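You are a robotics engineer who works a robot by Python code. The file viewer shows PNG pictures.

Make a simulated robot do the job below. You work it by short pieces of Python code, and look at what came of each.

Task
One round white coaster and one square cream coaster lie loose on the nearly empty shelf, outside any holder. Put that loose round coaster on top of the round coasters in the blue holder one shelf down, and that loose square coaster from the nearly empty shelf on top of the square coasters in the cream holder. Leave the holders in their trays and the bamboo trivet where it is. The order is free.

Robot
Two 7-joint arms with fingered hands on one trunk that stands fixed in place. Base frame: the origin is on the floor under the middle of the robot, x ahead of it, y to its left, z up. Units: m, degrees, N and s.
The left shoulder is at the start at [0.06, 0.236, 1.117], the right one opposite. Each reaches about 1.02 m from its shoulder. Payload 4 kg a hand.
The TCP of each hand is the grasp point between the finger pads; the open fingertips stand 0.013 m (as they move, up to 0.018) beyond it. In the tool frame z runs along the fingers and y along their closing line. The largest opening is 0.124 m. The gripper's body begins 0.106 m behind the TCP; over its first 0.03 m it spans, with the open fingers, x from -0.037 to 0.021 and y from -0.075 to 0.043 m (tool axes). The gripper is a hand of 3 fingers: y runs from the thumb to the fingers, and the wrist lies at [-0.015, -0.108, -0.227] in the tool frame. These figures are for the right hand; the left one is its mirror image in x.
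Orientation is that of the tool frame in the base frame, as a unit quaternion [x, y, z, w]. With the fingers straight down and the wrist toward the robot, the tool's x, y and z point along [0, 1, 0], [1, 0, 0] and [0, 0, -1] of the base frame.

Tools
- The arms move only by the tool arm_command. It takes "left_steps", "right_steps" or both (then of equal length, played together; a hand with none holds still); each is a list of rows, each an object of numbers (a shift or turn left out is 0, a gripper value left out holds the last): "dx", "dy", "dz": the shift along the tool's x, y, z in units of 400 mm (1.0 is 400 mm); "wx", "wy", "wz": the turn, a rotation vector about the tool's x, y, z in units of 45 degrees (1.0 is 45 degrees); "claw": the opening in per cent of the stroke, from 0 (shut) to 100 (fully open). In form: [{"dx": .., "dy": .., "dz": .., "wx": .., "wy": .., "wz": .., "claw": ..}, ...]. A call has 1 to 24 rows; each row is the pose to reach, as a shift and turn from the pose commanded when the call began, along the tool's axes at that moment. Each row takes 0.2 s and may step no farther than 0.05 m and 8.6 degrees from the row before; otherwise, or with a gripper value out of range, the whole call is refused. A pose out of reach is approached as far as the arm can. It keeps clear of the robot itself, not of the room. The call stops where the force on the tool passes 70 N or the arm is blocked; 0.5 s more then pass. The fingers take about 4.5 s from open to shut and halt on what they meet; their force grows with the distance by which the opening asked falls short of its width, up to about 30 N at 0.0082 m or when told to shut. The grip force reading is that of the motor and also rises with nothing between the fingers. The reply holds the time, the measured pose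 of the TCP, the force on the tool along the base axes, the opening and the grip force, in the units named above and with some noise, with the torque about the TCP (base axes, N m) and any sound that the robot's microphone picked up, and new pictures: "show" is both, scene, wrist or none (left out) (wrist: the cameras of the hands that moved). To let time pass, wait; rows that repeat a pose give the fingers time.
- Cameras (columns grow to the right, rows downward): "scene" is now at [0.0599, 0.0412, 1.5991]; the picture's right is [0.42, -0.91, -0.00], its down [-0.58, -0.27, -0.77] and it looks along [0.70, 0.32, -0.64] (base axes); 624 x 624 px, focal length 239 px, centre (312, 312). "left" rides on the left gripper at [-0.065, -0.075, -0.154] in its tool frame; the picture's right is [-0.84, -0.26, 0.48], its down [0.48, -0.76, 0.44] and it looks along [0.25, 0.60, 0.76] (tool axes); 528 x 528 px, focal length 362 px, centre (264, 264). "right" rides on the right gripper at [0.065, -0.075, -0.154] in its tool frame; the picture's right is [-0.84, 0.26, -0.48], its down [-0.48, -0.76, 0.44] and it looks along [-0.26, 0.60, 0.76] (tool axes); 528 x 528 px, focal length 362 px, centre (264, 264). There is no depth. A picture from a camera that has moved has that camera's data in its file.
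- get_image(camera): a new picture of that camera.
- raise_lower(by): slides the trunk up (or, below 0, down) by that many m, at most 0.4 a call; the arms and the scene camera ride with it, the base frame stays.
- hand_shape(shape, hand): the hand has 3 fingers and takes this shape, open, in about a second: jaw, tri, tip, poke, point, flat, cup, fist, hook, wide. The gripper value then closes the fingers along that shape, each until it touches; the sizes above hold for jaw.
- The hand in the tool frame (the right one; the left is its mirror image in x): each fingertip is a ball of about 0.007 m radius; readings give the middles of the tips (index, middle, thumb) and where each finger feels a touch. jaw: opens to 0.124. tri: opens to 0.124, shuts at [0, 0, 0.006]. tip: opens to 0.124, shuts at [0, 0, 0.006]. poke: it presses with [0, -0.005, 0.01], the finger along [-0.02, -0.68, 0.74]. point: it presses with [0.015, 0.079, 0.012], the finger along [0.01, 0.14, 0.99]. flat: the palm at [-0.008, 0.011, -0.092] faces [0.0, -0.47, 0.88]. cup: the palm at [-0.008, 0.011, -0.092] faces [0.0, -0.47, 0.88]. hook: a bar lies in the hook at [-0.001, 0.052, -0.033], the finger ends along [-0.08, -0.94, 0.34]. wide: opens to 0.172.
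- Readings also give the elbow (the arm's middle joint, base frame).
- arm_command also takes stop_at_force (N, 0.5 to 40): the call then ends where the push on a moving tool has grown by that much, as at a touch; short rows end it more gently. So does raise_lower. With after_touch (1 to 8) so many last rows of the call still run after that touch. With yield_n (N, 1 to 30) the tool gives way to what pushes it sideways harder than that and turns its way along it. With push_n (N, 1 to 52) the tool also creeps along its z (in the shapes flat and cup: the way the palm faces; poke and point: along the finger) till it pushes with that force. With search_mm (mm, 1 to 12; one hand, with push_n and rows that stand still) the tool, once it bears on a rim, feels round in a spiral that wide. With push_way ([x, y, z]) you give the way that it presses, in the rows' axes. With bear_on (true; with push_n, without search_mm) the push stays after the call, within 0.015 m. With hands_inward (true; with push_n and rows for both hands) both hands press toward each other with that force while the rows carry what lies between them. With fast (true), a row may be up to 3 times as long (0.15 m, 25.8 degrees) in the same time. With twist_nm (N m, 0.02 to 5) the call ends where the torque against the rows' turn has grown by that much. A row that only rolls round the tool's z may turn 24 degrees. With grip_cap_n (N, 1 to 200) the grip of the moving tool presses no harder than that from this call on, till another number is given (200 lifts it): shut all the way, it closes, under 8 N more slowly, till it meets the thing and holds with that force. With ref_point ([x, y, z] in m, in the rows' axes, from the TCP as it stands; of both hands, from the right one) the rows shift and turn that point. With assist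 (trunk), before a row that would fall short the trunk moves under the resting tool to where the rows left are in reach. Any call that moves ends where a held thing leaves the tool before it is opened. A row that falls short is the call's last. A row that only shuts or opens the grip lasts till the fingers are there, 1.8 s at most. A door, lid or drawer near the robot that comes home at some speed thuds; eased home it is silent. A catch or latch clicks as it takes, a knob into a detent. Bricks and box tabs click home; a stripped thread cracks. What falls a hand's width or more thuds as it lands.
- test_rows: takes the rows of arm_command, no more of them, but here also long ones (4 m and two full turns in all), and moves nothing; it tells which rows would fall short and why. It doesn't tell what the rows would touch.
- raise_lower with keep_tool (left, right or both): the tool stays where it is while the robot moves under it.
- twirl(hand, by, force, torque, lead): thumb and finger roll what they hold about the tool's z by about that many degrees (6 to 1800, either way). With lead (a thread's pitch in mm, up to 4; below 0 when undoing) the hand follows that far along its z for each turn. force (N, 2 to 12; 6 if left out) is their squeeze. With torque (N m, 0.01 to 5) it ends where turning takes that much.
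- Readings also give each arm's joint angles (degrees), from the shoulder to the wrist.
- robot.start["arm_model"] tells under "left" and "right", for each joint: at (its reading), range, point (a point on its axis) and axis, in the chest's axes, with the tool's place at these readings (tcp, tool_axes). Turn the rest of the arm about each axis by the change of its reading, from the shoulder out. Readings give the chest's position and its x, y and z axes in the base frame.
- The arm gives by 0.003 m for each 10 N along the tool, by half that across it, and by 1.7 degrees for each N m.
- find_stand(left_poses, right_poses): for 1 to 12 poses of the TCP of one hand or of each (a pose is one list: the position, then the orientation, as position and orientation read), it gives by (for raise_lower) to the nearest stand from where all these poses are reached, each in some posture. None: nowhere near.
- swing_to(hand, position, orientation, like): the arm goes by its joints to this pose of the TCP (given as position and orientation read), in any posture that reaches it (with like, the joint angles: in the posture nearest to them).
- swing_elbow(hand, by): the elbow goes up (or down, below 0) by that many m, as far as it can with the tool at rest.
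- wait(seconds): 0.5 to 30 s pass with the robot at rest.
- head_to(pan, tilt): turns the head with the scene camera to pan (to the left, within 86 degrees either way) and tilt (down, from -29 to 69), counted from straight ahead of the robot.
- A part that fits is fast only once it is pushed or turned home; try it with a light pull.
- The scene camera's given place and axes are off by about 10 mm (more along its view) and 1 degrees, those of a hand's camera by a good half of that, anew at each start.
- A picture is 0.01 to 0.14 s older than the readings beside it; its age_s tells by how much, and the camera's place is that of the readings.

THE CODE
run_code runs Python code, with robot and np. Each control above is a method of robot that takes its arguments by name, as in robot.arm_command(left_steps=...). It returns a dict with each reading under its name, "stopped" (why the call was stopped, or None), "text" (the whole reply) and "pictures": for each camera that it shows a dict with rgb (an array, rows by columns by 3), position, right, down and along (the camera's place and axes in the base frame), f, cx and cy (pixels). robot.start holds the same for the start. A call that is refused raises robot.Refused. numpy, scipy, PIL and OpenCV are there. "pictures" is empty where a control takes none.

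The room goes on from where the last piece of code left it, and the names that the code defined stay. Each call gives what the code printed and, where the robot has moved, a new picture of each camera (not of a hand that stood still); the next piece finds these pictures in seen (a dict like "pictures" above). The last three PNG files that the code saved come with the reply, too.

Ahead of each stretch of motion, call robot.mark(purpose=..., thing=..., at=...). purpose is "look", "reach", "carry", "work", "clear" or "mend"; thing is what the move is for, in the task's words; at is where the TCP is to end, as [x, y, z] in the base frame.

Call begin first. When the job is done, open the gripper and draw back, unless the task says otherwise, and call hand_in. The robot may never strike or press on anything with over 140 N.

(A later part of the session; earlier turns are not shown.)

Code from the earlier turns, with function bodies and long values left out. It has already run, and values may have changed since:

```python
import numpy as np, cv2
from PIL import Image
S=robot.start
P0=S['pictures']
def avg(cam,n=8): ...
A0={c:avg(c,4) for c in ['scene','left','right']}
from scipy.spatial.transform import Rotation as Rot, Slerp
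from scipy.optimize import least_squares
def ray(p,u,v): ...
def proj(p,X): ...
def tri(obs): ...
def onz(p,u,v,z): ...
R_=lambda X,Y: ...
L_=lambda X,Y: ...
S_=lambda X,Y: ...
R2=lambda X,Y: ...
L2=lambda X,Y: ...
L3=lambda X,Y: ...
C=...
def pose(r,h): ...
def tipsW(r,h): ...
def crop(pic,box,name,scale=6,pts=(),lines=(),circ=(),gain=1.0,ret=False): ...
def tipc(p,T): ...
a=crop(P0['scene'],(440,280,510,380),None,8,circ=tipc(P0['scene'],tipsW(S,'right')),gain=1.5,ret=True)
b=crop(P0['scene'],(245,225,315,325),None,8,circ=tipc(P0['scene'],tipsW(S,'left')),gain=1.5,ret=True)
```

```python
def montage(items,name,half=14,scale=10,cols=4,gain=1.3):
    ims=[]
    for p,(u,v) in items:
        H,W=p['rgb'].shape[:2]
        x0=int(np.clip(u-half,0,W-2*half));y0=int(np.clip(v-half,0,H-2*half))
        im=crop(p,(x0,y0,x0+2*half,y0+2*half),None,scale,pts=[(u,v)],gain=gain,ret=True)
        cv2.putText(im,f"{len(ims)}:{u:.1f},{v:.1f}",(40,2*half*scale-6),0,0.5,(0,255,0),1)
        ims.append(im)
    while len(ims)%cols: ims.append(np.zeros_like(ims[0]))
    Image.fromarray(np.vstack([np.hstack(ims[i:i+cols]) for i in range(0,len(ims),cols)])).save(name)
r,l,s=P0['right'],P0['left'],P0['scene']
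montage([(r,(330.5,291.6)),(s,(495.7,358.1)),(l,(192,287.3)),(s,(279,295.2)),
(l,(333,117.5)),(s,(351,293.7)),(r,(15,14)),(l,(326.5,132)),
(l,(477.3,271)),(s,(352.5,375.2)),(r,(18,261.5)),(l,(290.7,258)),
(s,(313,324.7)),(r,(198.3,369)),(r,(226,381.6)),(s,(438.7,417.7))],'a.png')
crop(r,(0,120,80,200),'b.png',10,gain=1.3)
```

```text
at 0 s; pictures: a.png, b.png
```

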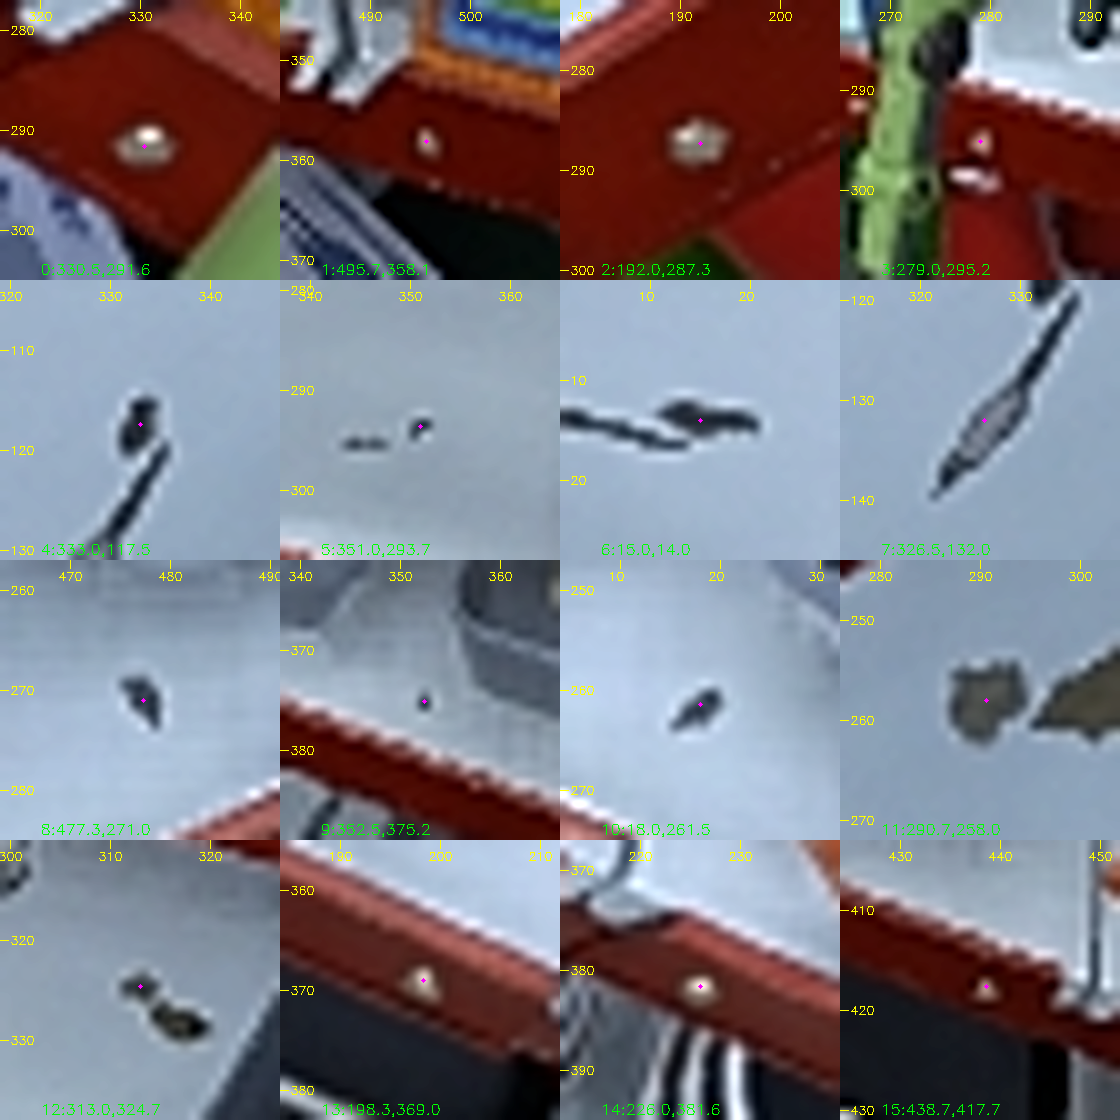

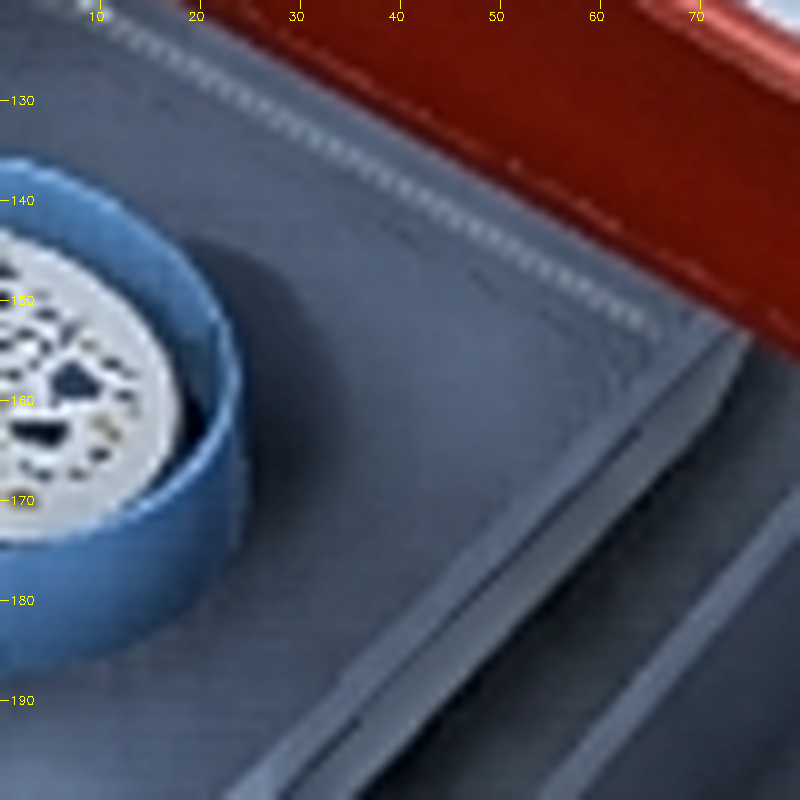

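```python
PICS={'right':('right',P0['right']),'left':('left',P0['left']),'scene':('scene',P0['scene'])}
OBS={k:dict(v) for k,v in C.items()}
SIG={k:0.3 for k in OBS}
for k in ['sqFL','sqFR','trFL','trBL','hFL','hFR','hBL','hBR','hN1']: SIG[k]=1.2
SIG['hc']=0.6
OBS.update({
'scrR':dict(right=(330.5,291.6),scene=(495.7,358.1)),
'scrL':dict(left=(191.8,287.2),scene=(279,295.2)),
'chipU':dict(left=(332.8,117.6),scene=(351,293.7),right=(15.3,13.8)),
'chipD':dict(left=(477.3,271),scene=(352.5,375.2),right=(17.9,261.6)),
'chipD2':dict(left=(290.7,258),scene=(313,324.7)),
'scrD':dict(right=(198.3,369.2),scene=(438.6,418)),
'bb':dict(right=(7.4,158.2),left=L3(496,317)),
'bd':dict(right=(4.0,163.4),left=L3(541,358)),
'bo':dict(right=(2.1,169.8),left=L3(604,400)),
})
KNOWN=[]  # (pic key, X, uv, sigma)
T=tipsW(S,'right')
KNOWN+=[('right',T[0],(276.8,241.8),1.0),('right',T[1],(300.4,255.6),1.0),('scene',T[0],(462.7,324.3),.6),('scene',T[1],(470,326.2),.7),('scene',T[2],(469.7,365.0),.8)]
T=tipsW(S,'left')
KNOWN+=[('left',T[0],(250.3,244.4),1.0),('left',T[1],(226.6,258.8),1.0),('scene',T[0],(295,284.8),.6),('scene',T[1],(290,283.8),.6),('scene',T[2],(269.3,308.4),.8)]
CAL={c:np.zeros(6) for c in ['left','right','scene']}
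def corr(p,e):
    M=np.stack([p['right'],p['down'],p['along']],1)
    q=dict(p);q['position']=p['position']+M@e[:3]
    M2=M@Rot.from_rotvec(e[3:]).as_matrix()
    q['right'],q['down'],q['along']=M2.T
    return q
SAMEZ=[(['rc','pink','orange','d1','d2','b1'],0.0005),(['scrR','scrL'],0.001),(['chipD','chipD2'],0.0005),(['bc','bb','bd','bo'],0.0003)]
EXTRA=[]
def BA(verbose=True):
    global CAL,PT,PE,COV
    cams=['left','right','scene'];pk=list(PICS);names=list(OBS)
    X0=[tri([(corr(PICS[c][1],CAL[PICS[c][0]]),uv) for c,uv in OBS[n].items()])[0] for n in names]
    x0=np.concatenate([CAL[c] for c in cams]+[np.zeros(6*len(pk))]+X0)
    o=18+6*len(pk)
    def res(x):
        E={c:x[6*i:6*i+6] for i,c in enumerate(cams)}
        pe={k:x[18+6*i:24+6*i] for i,k in enumerate(pk)}
        X={n:x[o+3*i:o+3+3*i] for i,n in enumerate(names)}
        Q={k:corr(p,E[c]+pe[k]) for k,(c,p) in PICS.items()}
        r=[]
        for c in cams:
            m=1 if c=='scene' else .55
            r+=list(E[c]/(m*np.array([.006,.006,.01,.011,.011,.011])))
        for k in pk: r+=list(pe[k]/np.array([.0003]*3+[.001]*3))
        for n in names:
            for k,uv in OBS[n].items(): r+=list((proj(Q[k],X[n])-uv)/SIG.get(n,.3))
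        for k,Xk,uv,s in KNOWN: r+=list((proj(Q[k],Xk)-uv)/s)
        for g,s in SAMEZ:
            for n in g[1:]: r.append((X[n][2]-X[g[0]][2])/s)
        for f in EXTRA: r+=list(f(X,Q))
        return np.array(r)
    sol=least_squares(res,x0,x_scale=1e-3,loss='soft_l1',f_scale=2)
    x=sol.x;sd=np.sqrt(np.diag(np.linalg.inv(sol.jac.T@sol.jac)))
    CAL={c:x[6*i:6*i+6] for i,c in enumerate(cams)}
    PE={k:x[18+6*i:24+6*i] for i,k in enumerate(pk)}
    PT={n:x[o+3*i:o+3+3*i] for i,n in enumerate(names)}
    print('rms',np.sqrt(np.mean(sol.fun**2)),'max',np.abs(sol.fun).max())
    for i,c in enumerate(cams): print(c,CAL[c],sd[6*i:6*i+6])
    if verbose:
        for i,n in enumerate(names): print(n,PT[n],sd[o+3*i:o+3+3*i])
def Q(k): return corr(PICS[k][1],CAL[PICS[k][0]]+PE.get(k,0))
BA()
```

```text
rms 0.31705804263788906 max 1.326741675436008
left [ 0.0004  0.0008  0.0047 -0.0007 -0.0015  0.008 ] [0.0011 0.001  0.0038 0.0037 0.0041 0.0026]
right [0.0004 0.0012 0.0009 0.0003 0.0006 0.0036] [0.001  0.0011 0.0035 0.0039 0.0038 0.0028]
scene [-0.0008  0.0011 -0.0071 -0.0109  0.0043 -0.0012] [0.003  0.0028 0.0018 0.0037 0.0036 0.0026]
rc [0.9277 0.0944 0.974 ] [0.0058 0.0012 0.005 ]
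pink [0.9046 0.095  0.974 ] [0.0056 0.0012 0.005 ]
orange [0.9466 0.1015 0.9739] [0.006  0.0013 0.0051]
d1 [0.9424 0.1177 0.974 ] [0.006  0.0013 0.005 ]
d2 [0.9407 0.0727 0.9741] [0.006  0.0013 0.0051]
b1 [0.9195 0.1237 0.974 ] [0.0057 0.0013 0.005 ]
sqFL [0.8876 0.1389 0.9685] [0.0059 0.0015 0.0054]
sqFR [0.865  0.0694 0.9679] [0.0057 0.0014 0.0054]
trFL [0.8385 0.1501 0.9618] [0.0054 0.0014 0.0053]
trBL [1.009  0.1669 0.9636] [0.0075 0.002  0.0057]
hFL [0.8519 0.1004 0.6459] [0.0069 0.0022 0.01  ]
hFR [0.8547 0.0155 0.6438] [0.007  0.0025 0.0101]
hBL [0.9464 0.1031 0.6422] [0.0083 0.0024 0.0105]
hBR [0.9479 0.0185 0.6444] [0.0084 0.0027 0.0106]
hN1 [0.8788 0.0142 0.6466] [0.0073 0.0026 0.0102]
hc [0.8936 0.0593 0.6416] [0.0068 0.0019 0.0089]
bc [0.922  0.2946 0.635 ] [0.0069 0.0026 0.0087]
scrR [ 0.8177 -0.3316  0.9294] [0.0063 0.0043 0.0067]
scrL [0.8177 0.5583 0.9294] [0.0063 0.0048 0.0067]
chipU [0.9358 0.2452 0.9577] [0.006  0.0017 0.0052]
chipD [0.7677 0.1447 0.6032] [0.0054 0.0017 0.0086]
chipD2 [1.014  0.4694 0.6032] [0.0078 0.0043 0.0087]
scrD [ 0.7363 -0.2627  0.5721] [0.0061 0.0041 0.0113]
bb [0.9388 0.276  0.635 ] [0.0071 0.0025 0.0087]
bd [0.9246 0.2729 0.635 ] [0.007  0.0025 0.0087]
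bo [0.9094 0.2667 0.635 ] [0.0068 0.0024 0.0087]
at 0 s; pictures: none, as the robot has not moved
```

```python
def redruns(p,u):
    c=p['rgb'][:,u].astype(float);m=(c[:,0]>1.8*c[:,1]+5)&(c[:,0]>1.8*c[:,2]+5)
    d=np.diff(np.r_[0,m,0]);return list(zip(np.where(d==1)[0].tolist(),np.where(d==-1)[0].tolist()))
for k,us in [('scene',[320,420,445]),('right',[30,180,420,520]),('left',[20,60,300,450])]:
    for u in us: print(k,u,redruns(P0[k],u))
def liney(obs):
    A=[];b=[]
    for k,uv in obs:
        o,d=ray(Q(k),*uv);n=np.array([d[2],-d[0]]);n/=np.linalg.norm(n);A.append(n);b.append(n@o[[0,2]])
    s=np.linalg.lstsq(np.array(A),np.array(b),rcond=None)[0];return s,np.array(A)@s-b
def topview(p,z,xr,yr,name=None,res=0.00025,gain=1.3,marks=(),polys=()):
    xs=np.arange(xr[1],xr[0],-res);ys=np.arange(yr[1],yr[0],-res)
    X,Y=np.meshgrid(xs,ys,indexing='ij');uv=proj(p,np.stack([X.ravel(),Y.ravel(),np.full(X.size,z)],1))-0.5
    im=cv2.remap(p['rgb'],uv[:,0].reshape(X.shape).astype('f4'),uv[:,1].reshape(X.shape).astype('f4'),cv2.INTER_CUBIC)
    im=np.clip(im.astype(float)*gain,0,255).astype(np.uint8)
    st=0.02 if res<0.0004 else 0.05
    for x in np.arange(np.ceil(xr[0]/st)*st,xr[1],st):
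        i=int((xr[1]-x)/res);cv2.line(im,(0,i),(10,i),(255,255,0),1);cv2.putText(im,f'{x:.2f}',(12,i+4),0,.4,(255,255,0),1)
    for y in np.arange(np.ceil(yr[0]/st)*st,yr[1],st):
        i=int((yr[1]-y)/res);cv2.line(im,(i,0),(i,10),(255,255,0),1);cv2.putText(im,f'{y:.2f}',(i-14,22),0,.4,(255,255,0),1)
    f=lambda m:(int(round((yr[1]-m[1])/res)),int(round((xr[1]-m[0])/res)))
    for m in marks: cv2.circle(im,f(m),2,(255,0,255),-1)
    for L in polys:
        for a,b in zip(L[:-1],L[1:]): cv2.line(im,f(a),f(b),(255,0,255),1)
    if name: Image.fromarray(im).save(name)
    return im
Image.fromarray(np.hstack([topview(Q(k),.974,(.82,1.0),(.02,.17)) for k in ['left','right']])).save('a.png')
Image.fromarray(np.vstack([topview(Q(k),.66,(.70,1.12),(-.25,.5),res=.0007) for k in ['left','right']])).save('b.png')
```

```text
scene 320 [(223, 239), (301, 310), (370, 375), (397, 398), (412, 417)]
scene 420 [(240, 258), (330, 342), (408, 414), (439, 441), (458, 462)]
scene 445 [(244, 263), (337, 348), (417, 418), (420, 424), (450, 454), (467, 474)]
right 30 [(95, 97), (98, 127), (291, 296)]
right 180 [(185, 186), (187, 214), (356, 364), (395, 398), (410, 411)]
right 420 [(0, 51), (90, 91), (469, 470), (471, 474)]
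right 520 [(12, 137), (390, 391), (392, 429), (440, 444), (451, 453)]
left 20 [(0, 94), (376, 398), (508, 510)]
left 60 [(0, 57), (490, 496)]
left 300 [(202, 203), (204, 231), (375, 377), (381, 382)]
left 450 [(108, 141), (304, 311), (348, 349)]
at 0 s; pictures: a.png, b.png
```

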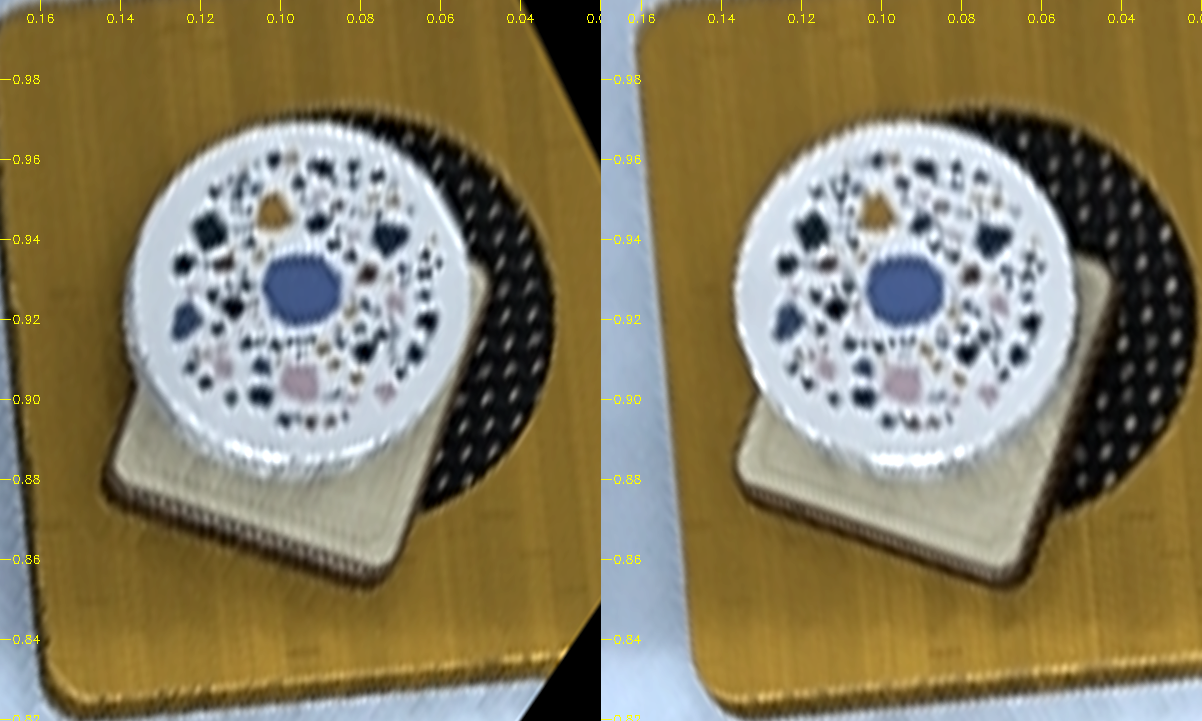

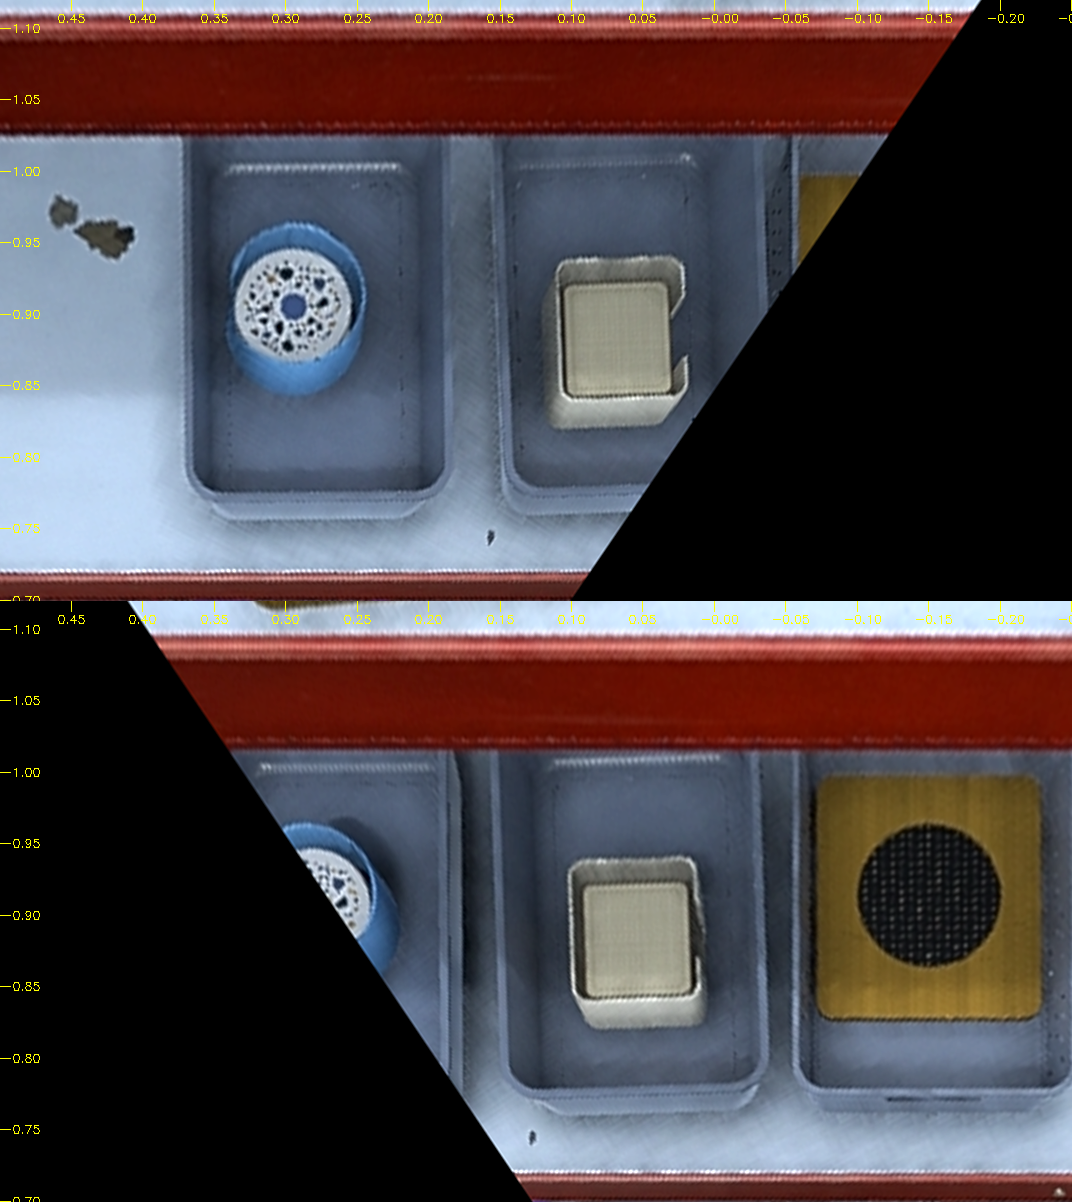

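```python
print('top lip bottom',liney([('scene',(320.5,239)),('scene',(420.5,258)),('scene',(445.5,263)),('right',(420.5,51)),('right',(520.5,137)),('left',(20.5,94)),('left',(60.5,57))]))
print('mid lip bottom',liney([('scene',(320.5,310.3)),('scene',(420.5,342)),('scene',(445.5,349)),('right',(30.5,127)),('right',(180.5,214)),('left',(300.5,231)),('left',(450.5,141))]))
def onx(p,u,v,x):
    o,d=ray(p,u,v);return o+d*(x-o[0])/d[0]
for k,uv in [('right',(30.5,127)),('right',(30.5,93)),('right',(180.5,183)),('left',(300.5,231)),('scene',(420.5,240)),('scene',(420.5,258))]: print(k,uv,onx(Q(k),*uv,.818))
Image.fromarray(np.vstack([np.hstack([topview(Q(k),z,(.82,.97),(-.01,.13)) for k in ['left','right']]) for z in (.645,.633)])).save('a.png')
Image.fromarray(np.vstack([np.hstack([topview(Q(k),z,(.85,.99),(.22,.36),res=.0003) for k in ['left','right','scene']]) for z in (.647,.635)])).save('b.png')
```

```text
top lip bottom (array([0.782 , 1.2617]), array([-0.0003,  0.0003, -0.0003,  0.0005,  0.0007, -0.0006, -0.0005]))
mid lip bottom (array([0.836 , 0.8886]), array([ 0.0051, -0.0036, -0.002 , -0.0001, -0.001 ,  0.0004,  0.0012]))
right (30.5, 127) [0.818  0.1502 0.911 ]
right (30.5, 93) [0.818  0.1496 0.9674]
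right (180.5, 183) [ 0.818  -0.0496  0.9672]
left (300.5, 231) [0.818  0.3676 0.9109]
scene (420.5, 240) [0.818  0.0282 1.3015]
scene (420.5, 258) [0.818  0.0122 1.2452]
at 0 s; pictures: a.png, b.png
```

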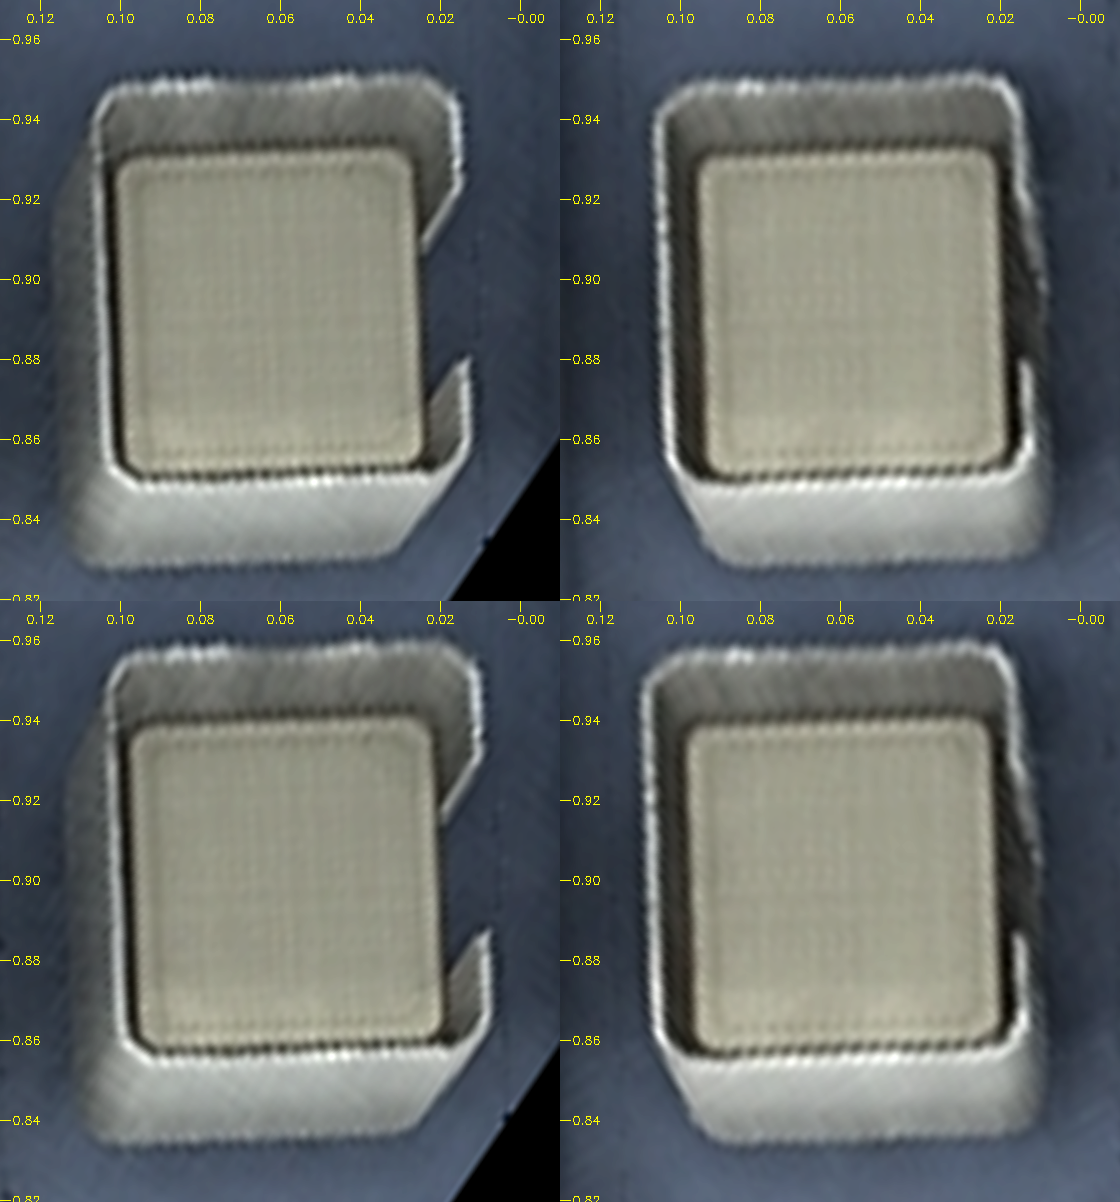

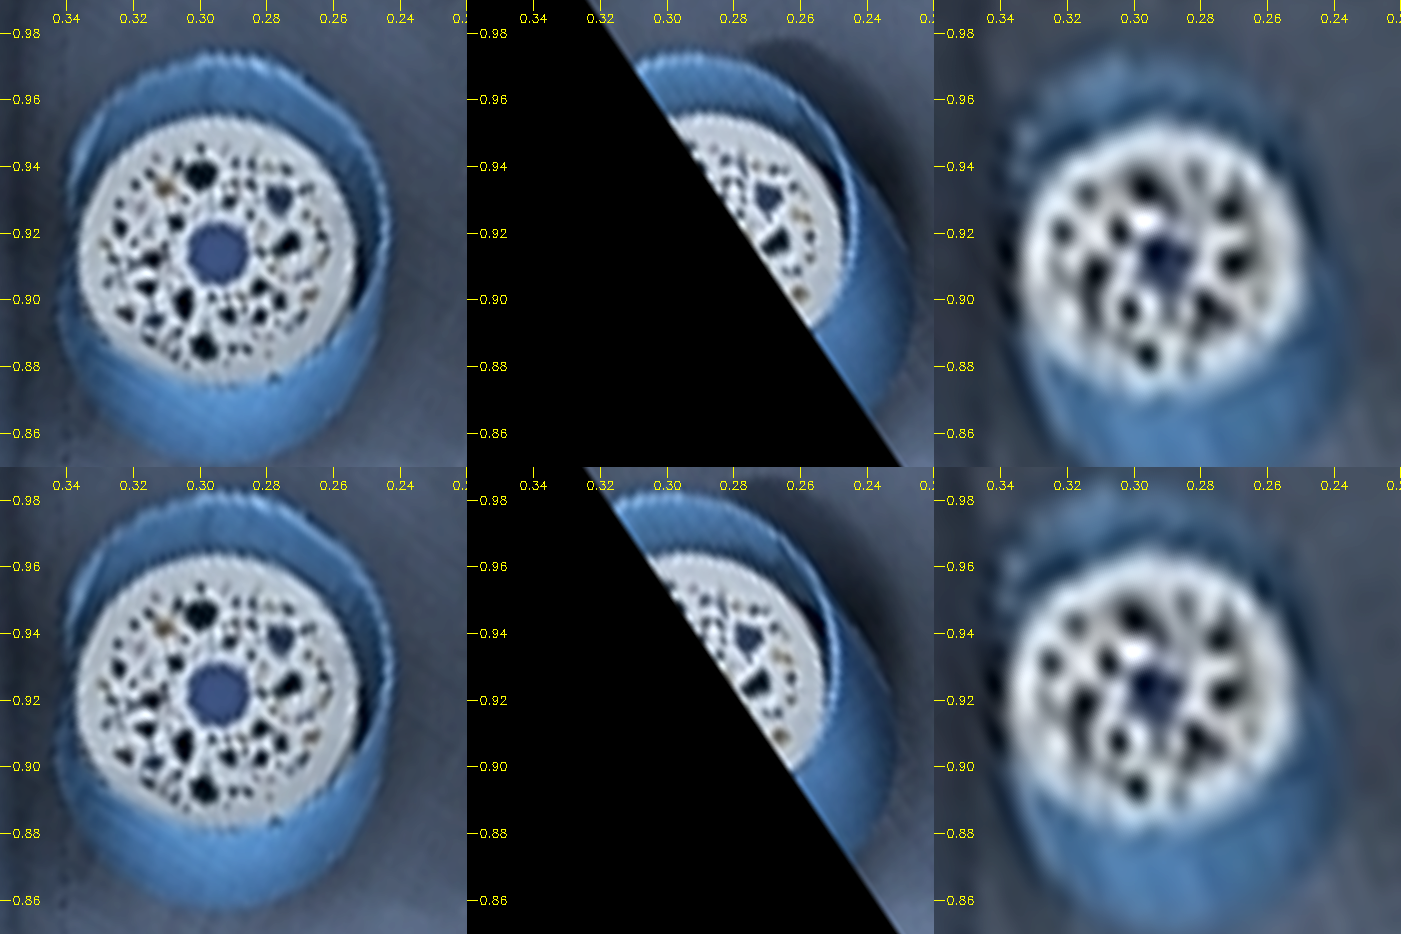

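```python
CMD={h:pose(S,h) for h in ['left','right']}
LAST=S
def ori(h,head,phi=45,roll=0):
    # head: heading of the fingers (deg, +left); phi: lean from straight down; roll>0: thumb side lower
    s=1 if h=='right' else -1
    y=np.array([0,s,0.]);z=np.array([np.sin(np.radians(phi)),0,-np.cos(np.radians(phi))])
    R=Rot.from_matrix(np.stack([np.cross(y,z),y,z],1))
    return Rot.from_euler('z',head,degrees=True)*Rot.from_euler('x',s*roll,degrees=True)*R
def row(h,p,R,claw=None,base=None):
    p0,R0=base or CMD[h]
    d=R0.inv().apply(np.array(p)-p0)/0.4;w=(R0.inv()*R).as_rotvec(degrees=True)/45
    r=dict(zip(['dx','dy','dz','wx','wy','wz'],map(float,np.r_[d,w])))
    if claw is not None: r['claw']=float(claw)
    return r
def P7(p,R): return [float(a) for a in np.r_[p,R.as_quat()]]
print(robot.test_rows(left_steps=[row('left',(.80,.135,1.05),ori('left',-17)),row('left',(.921,.097,.98),ori('left',-17))])['text'])
print(robot.test_rows(right_steps=[row('right',(.80,.11,1.05),ori('right',-17)),row('right',(.907,.094,.977),ori('right',-17))])['text'])
for kw in [dict(left_poses=[P7((.918,.29,.655),ori('left',15,45,8))]),dict(right_poses=[P7((.893,.06,.655),ori('right',1.5,45,8))]),
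   dict(left_poses=[P7((.918,.29,.655),ori('left',15,45,8)),P7((.921,.097,.98),ori('left',-17))]),
   dict(right_poses=[P7((.893,.06,.655),ori('right',1.5,45,8)),P7((.907,.094,.977),ori('right',-17))])]:
    print(robot.find_stand(**kw)['text'])
def rect(c,a,L,W,r=0.005):
    pts=[]
    for k,(su,sv) in enumerate([(1,1),(-1,1),(-1,-1),(1,-1)]):
        for t in np.linspace(k*90,k*90+90,5): pts.append([su*(L/2-r)+r*np.cos(np.radians(t)),sv*(W/2-r)+r*np.sin(np.radians(t)),0])
    pts.append(pts[0]);return np.array(c)+Rot.from_euler('z',a,degrees=True).apply(pts)
def circle(c,r): t=np.linspace(0,2*np.pi,73);return np.array(c)+np.stack([r*np.cos(t),r*np.sin(t),0*t],1)
Image.fromarray(np.hstack([topview(Q(k),.9685,(.82,1.0),(.02,.17),polys=[rect((.914,.092,0),-17,.082,.076)]) for k in ['left','right']])).save('a.png')
crop(P0['scene'],(450,240,624,380),'b.png',6,gain=1.4,circ=[(proj(Q('scene'),np.array([.4422,-.151,1.415])),.04*238.6/.33)])
```

```text
every row is in reach
left fingertips at the last pose, as now bent (base frame): [[0.898, 0.032, 0.971], [0.909, 0.028, 0.983], [0.941, 0.163, 0.979]]
every row is in reach
right fingertips at the last pose, as now bent (base frame): [[0.924, 0.16, 0.968], [0.936, 0.157, 0.98], [0.887, 0.027, 0.976]]
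by: -0.3
by: -0.3
by: None
by: None
at 0 s; pictures: scene, a.png, b.png
```

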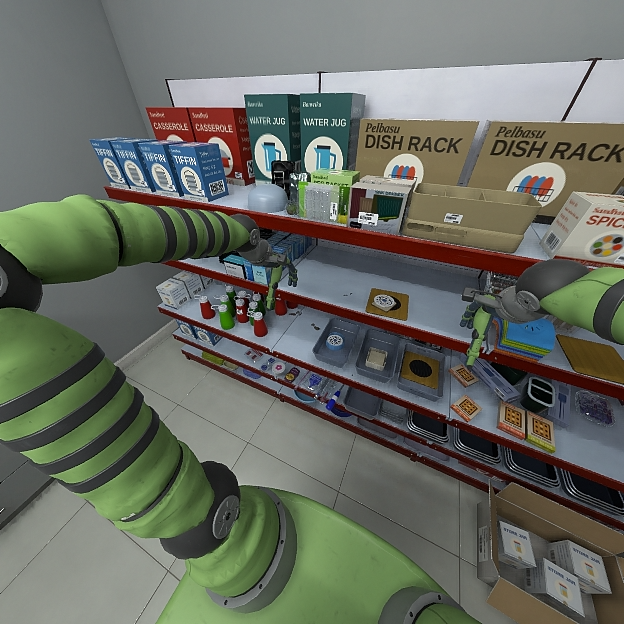

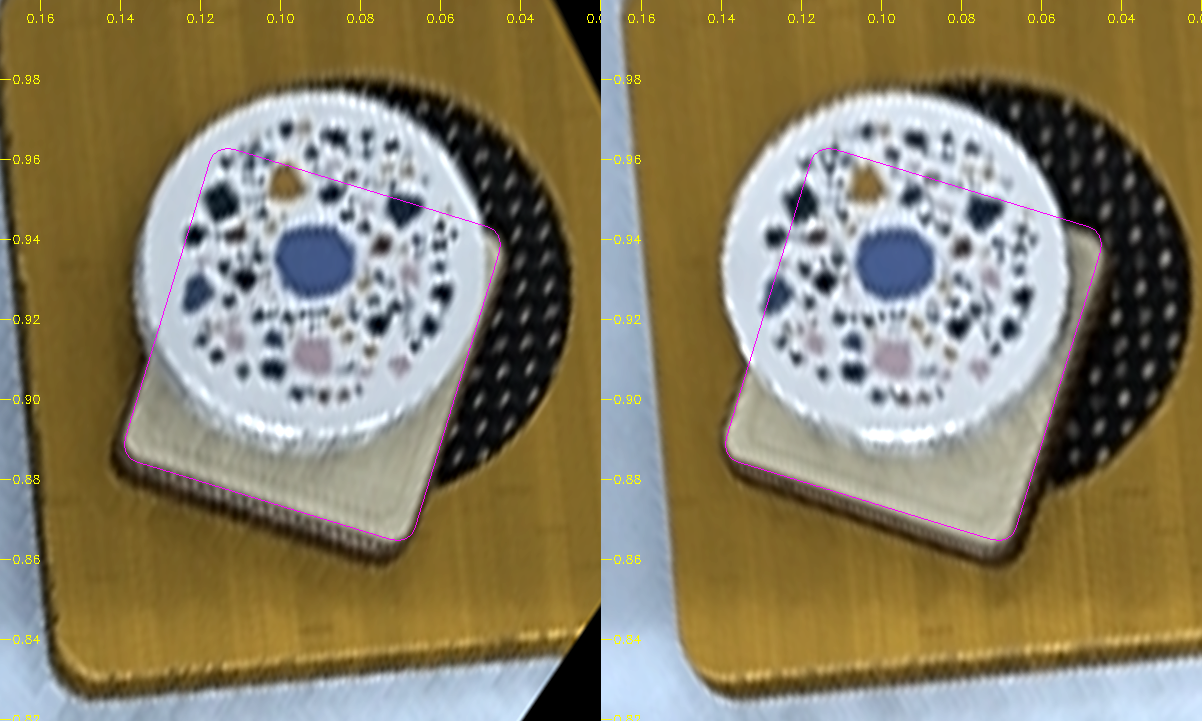

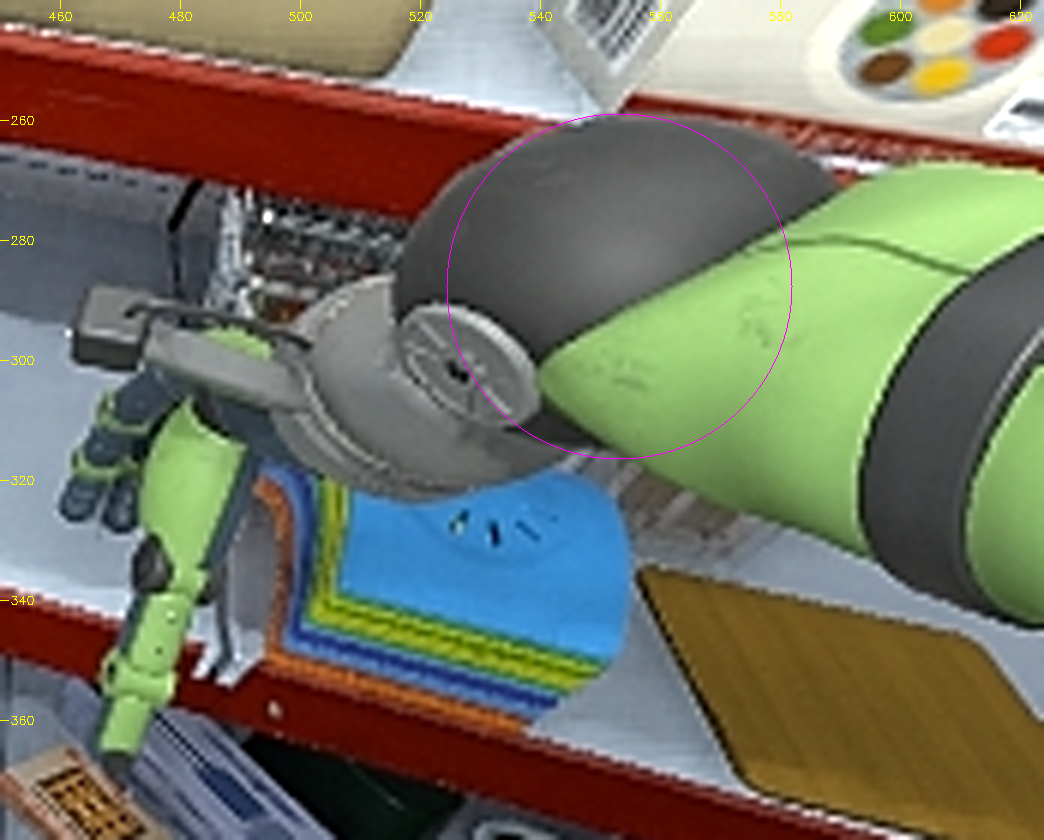

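```python
robot.mark(purpose='reach',thing='round white coaster',at=[0.921,0.097,0.98])
LAST=robot.hand_shape(shape='tip',hand='left')
print(LAST['text'])
```

```text
time: 0.9
left_position: [0.5454, 0.3642, 1.175]
left_orientation: [0.707, 0.707, -0.001, -0.001]
left_wrist_force: [-0.8, 1.3, 0.4]
left_wrist_torque: [0.0, -0.04, -0.02]
left_opening: 0.1232
left_gripper_force: 0.0
left_shape: tip
left_fingertips: [[-0.0004, 0.0682, 0.0042], [0.0092, -0.0074, -0.0543], [-0.0003, -0.0691, 0.0018]]
left_joint angles: [6.6, -3.6, 0.8, 112.6, -22.6, 33.3, 2.2]
left_elbow: [0.0733, 0.3739, 1.4937]
right_position: [0.5515, -0.1361, 1.1878]
right_orientation: [0.707, 0.707, 0.0, -0.001]
right_wrist_force: [-0.5, -0.3, -1.2]
right_wrist_torque: [0.02, -0.03, -0.02]
right_opening: 0.1235
right_gripper_force: 0.1
right_shape: jaw
right_fingertips: [[0.0078, 0.0684, 0.0054], [-0.0094, 0.0696, 0.0046], [-0.0001, -0.0692, 0.0019]]
right_joint angles: [-28.8, 5.6, -3.7, 112.7, -47.2, 42.8, 48.8]
right_elbow: [0.1271, -0.3375, 1.4981]
trunk travel left (down, up): [-0.48, 0.11]
chest position: [0.0015, 0.0011, 1.1173]
chest axes: [[1.0, 0.0, -0.0012], [0.0, 1.0, -0.0004], [0.0012, 0.0004, 1.0]]
head pan, tilt: [24.8, 39.8]
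at 1 s; pictures: scene
```

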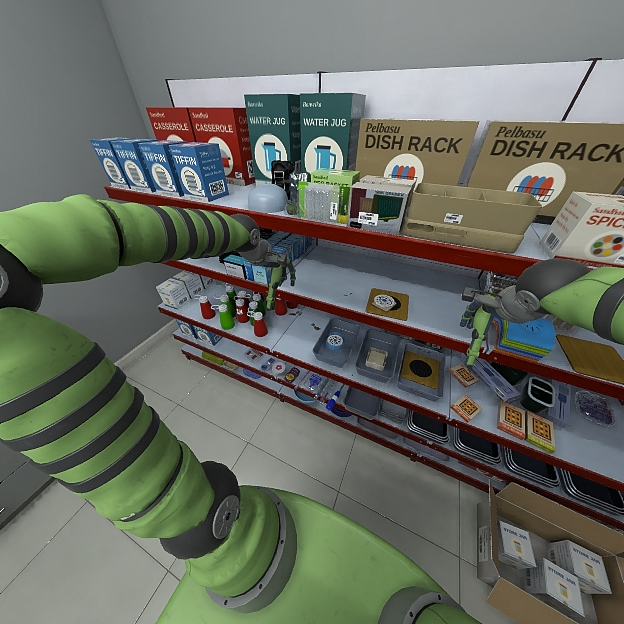

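```python
def path(h,wps,step=0.04,turn=7.5,n=None,smooth=True):
    ps=[CMD[h][0]]+[np.array(w[0],float) for w in wps];Rs=[CMD[h][1]]+[w[1] for w in wps]
    c=[max(np.linalg.norm(b-a)/step,np.degrees((A.inv()*B).magnitude())/turn,1e-3) for a,b,A,B in zip(ps,ps[1:],Rs,Rs[1:])]
    t=np.r_[0,np.cumsum(c)]
    if n is None: n=int(np.ceil(t[-1]+1.5))
    w=np.minimum(1,np.minimum(np.arange(1,n+1),np.arange(n,0,-1))/2.5);s=np.minimum(np.cumsum(w)/w.sum()*t[-1],t[-1])
    from scipy.interpolate import PchipInterpolator,interp1d
    f=PchipInterpolator(t,np.array(ps)) if smooth else interp1d(t,np.array(ps),axis=0)
    sl=Slerp(t,Rot.concatenate(Rs))
    return [(f(a),sl(a)) for a in s]
def wristof(h,p,R): return p+R.apply([-.015 if h=='right' else .015,-.108,-.227])
def camof(h,p,R): return p+R.apply([.065 if h=='right' else -.065,-.075,-.154])
BOX=[(.778,1.3,1.255,1.32),(.815,1.3,.908,.965),(.733,1.3,.55,.607),(.772,.785,.6,.665)]
def dbox(X): return min(np.hypot(max(b[0]-X[0],0,X[0]-b[1]),max(b[2]-X[2],0,X[2]-b[3])) for b in BOX)
def clear(h,pth):
    print('n',len(pth),'wrist',round(min(dbox(wristof(h,*a)) for a in pth)-.042,3),'cam',round(min(dbox(camof(h,*a)) for a in pth)-.03,3),
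      'tips',round(min(dbox(a[0]+a[1].apply([0,y,.01])) for a in pth for y in (-.06,.06))-.007,3))
def run(h,pth,claw=None,**kw):
    global LAST
    cl=claw if isinstance(claw,(list,np.ndarray)) else [claw]*len(pth)
    r=robot.arm_command(**{h+'_steps':[row(h,p,R,c) for (p,R),c in zip(pth,cl)]},**kw)
    LAST=r
    CMD[h]=pose(r,h) if r['stopped'] else pth[-1]
    p,R=pose(r,h)
    print('stopped',r['stopped'],'| err',p-pth[-1][0],(R*pth[-1][1].inv()).as_rotvec(degrees=True))
    print('\n'.join(l for l in r['text'].split('\n') if not l.startswith(('right' if h=='left' else 'left')+'_') and not l.startswith(('chest axes','head'))))
    return r
pth=path('left',[((.74,.19,1.06),ori('left',-5,35)),((.875,.111,1.015),ori('left',-17))])
clear('left',pth)
print(robot.test_rows(left_steps=[row('left',*a) for a in pth])['text'])
for a in pth[::2]: print(a[0],wristof('left',*a))
```

```text
n 19 wrist 0.027 cam 0.101 tips 0.036
every row is in reach
left fingertips at the last pose, as now bent (base frame): [[0.857, 0.044, 1.011], [0.844, 0.127, 1.06], [0.895, 0.177, 1.014]]
[0.5458 0.3607 1.1723] [0.4358 0.3778 1.3981]
[0.5536 0.3437 1.1592] [0.4332 0.372  1.3786]
[0.5723 0.3216 1.1436] [0.444  0.3649 1.3559]
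[0.5997 0.2965 1.1267] [0.4679 0.3567 1.3327]
[0.634  0.2689 1.109 ] [0.5034 0.3467 1.3097]
[0.6733 0.2392 1.0903] [0.5483 0.3341 1.2873]
[0.7156 0.2081 1.0711] [0.6004 0.3184 1.266 ]
[0.7622 0.175  1.051 ] [0.6525 0.2991 1.2407]
[0.8298 0.136  1.0289] [0.7181 0.2745 1.2071]
[0.875 0.111 1.015] [0.7632 0.2581 1.1861]
at 1 s; pictures: scene
```

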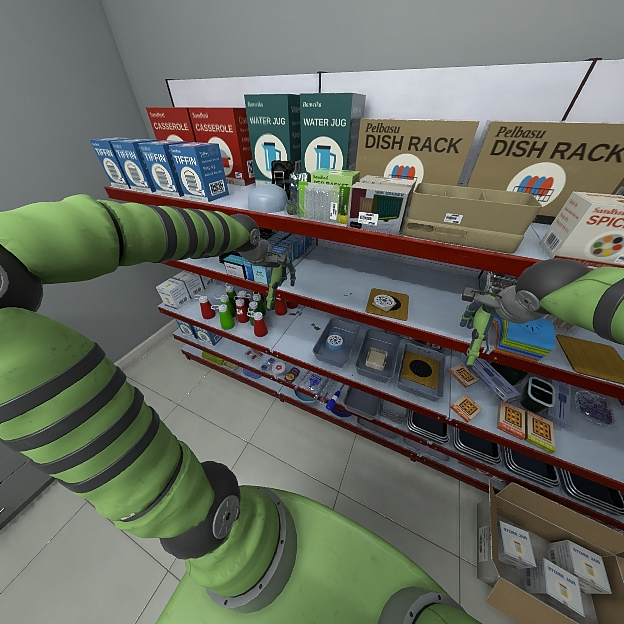

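```python
robot.mark(purpose='reach',thing='round white coaster',at=[0.875,0.111,1.015])
r1=run('left',pth,claw=86,show='both')
```

```text
stopped None | err [-0.0017  0.0007 -0.0002] [0.0441 0.0567 0.084 ]
time: 6.2
left_position: [0.8733, 0.1117, 1.0148]
left_orientation: [0.914, -0.136, 0.378, 0.056]
left_wrist_force: [0.7, -0.5, -0.8]
left_wrist_torque: [-0.02, 0.0, 0.0]
left_opening: 0.1056
left_gripper_force: 0.1
left_shape: tip
left_fingertips: [[0.0002, 0.0599, 0.0052], [0.0092, -0.0077, -0.0573], [-0.0003, -0.0607, 0.005]]
left_joint angles: [6.6, 55.3, 14.0, 61.0, 27.7, 44.4, -144.6]
left_elbow: [0.4061, 0.3294, 1.2905]
left joints allow a turn about the tool's z of: [90.0, -50.0]
trunk travel left (down, up): [-0.48, 0.11]
chest position: [0.0027, -0.0005, 1.117]
at 6 s; pictures: scene, left
```

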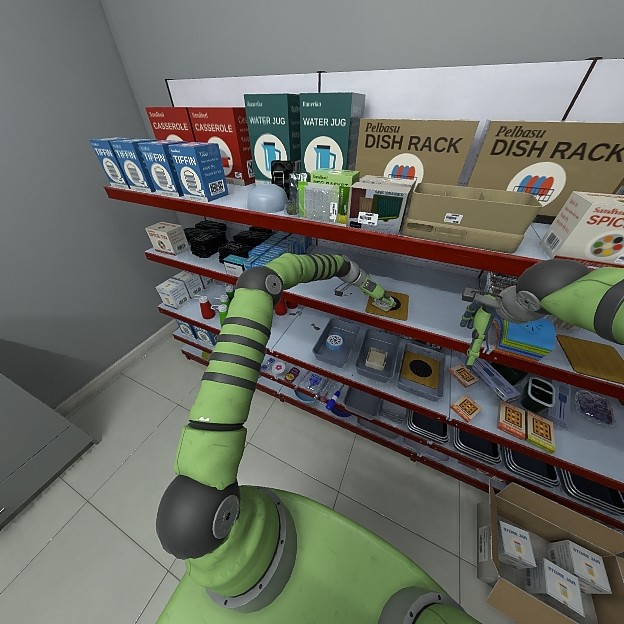

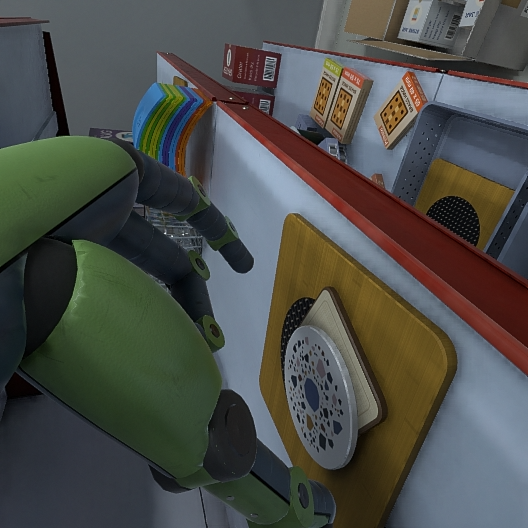

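```python
def grab(c,key):
    r=robot.get_image(camera=c);PICS[key]=(c,r['pictures'][c]);return r
g=grab('left','l1');grab('right','r1')
print(g['text'])
def rawQ(c):
    return corr(robot.get_image(camera=c)['pictures'][c],CAL[c])
names=['rc','pink','orange','d1','d2','b1']
crop(Q('l1'),(270,280,400,480),'a.png',6,gain=1.7,pts=[proj(Q('l1'),PT[n]) for n in names])
crop(Q('r1'),(0,0,210,165),'b.png',6,gain=1.2,circ=tipc(Q('r1'),tipsW(r1,'left')),pts=[proj(Q('r1'),PT[n]) for n in names])
crop(Q('l1'),(200,0,528,300),'c.png',4,gain=1.7,circ=tipc(Q('l1'),tipsW(r1,'left')),pts=[proj(Q('l1'),PT[n]) for n in ['scrR','scrD']])
```

```text
taken
at 6 s; pictures: a.png, b.png, c.png
```

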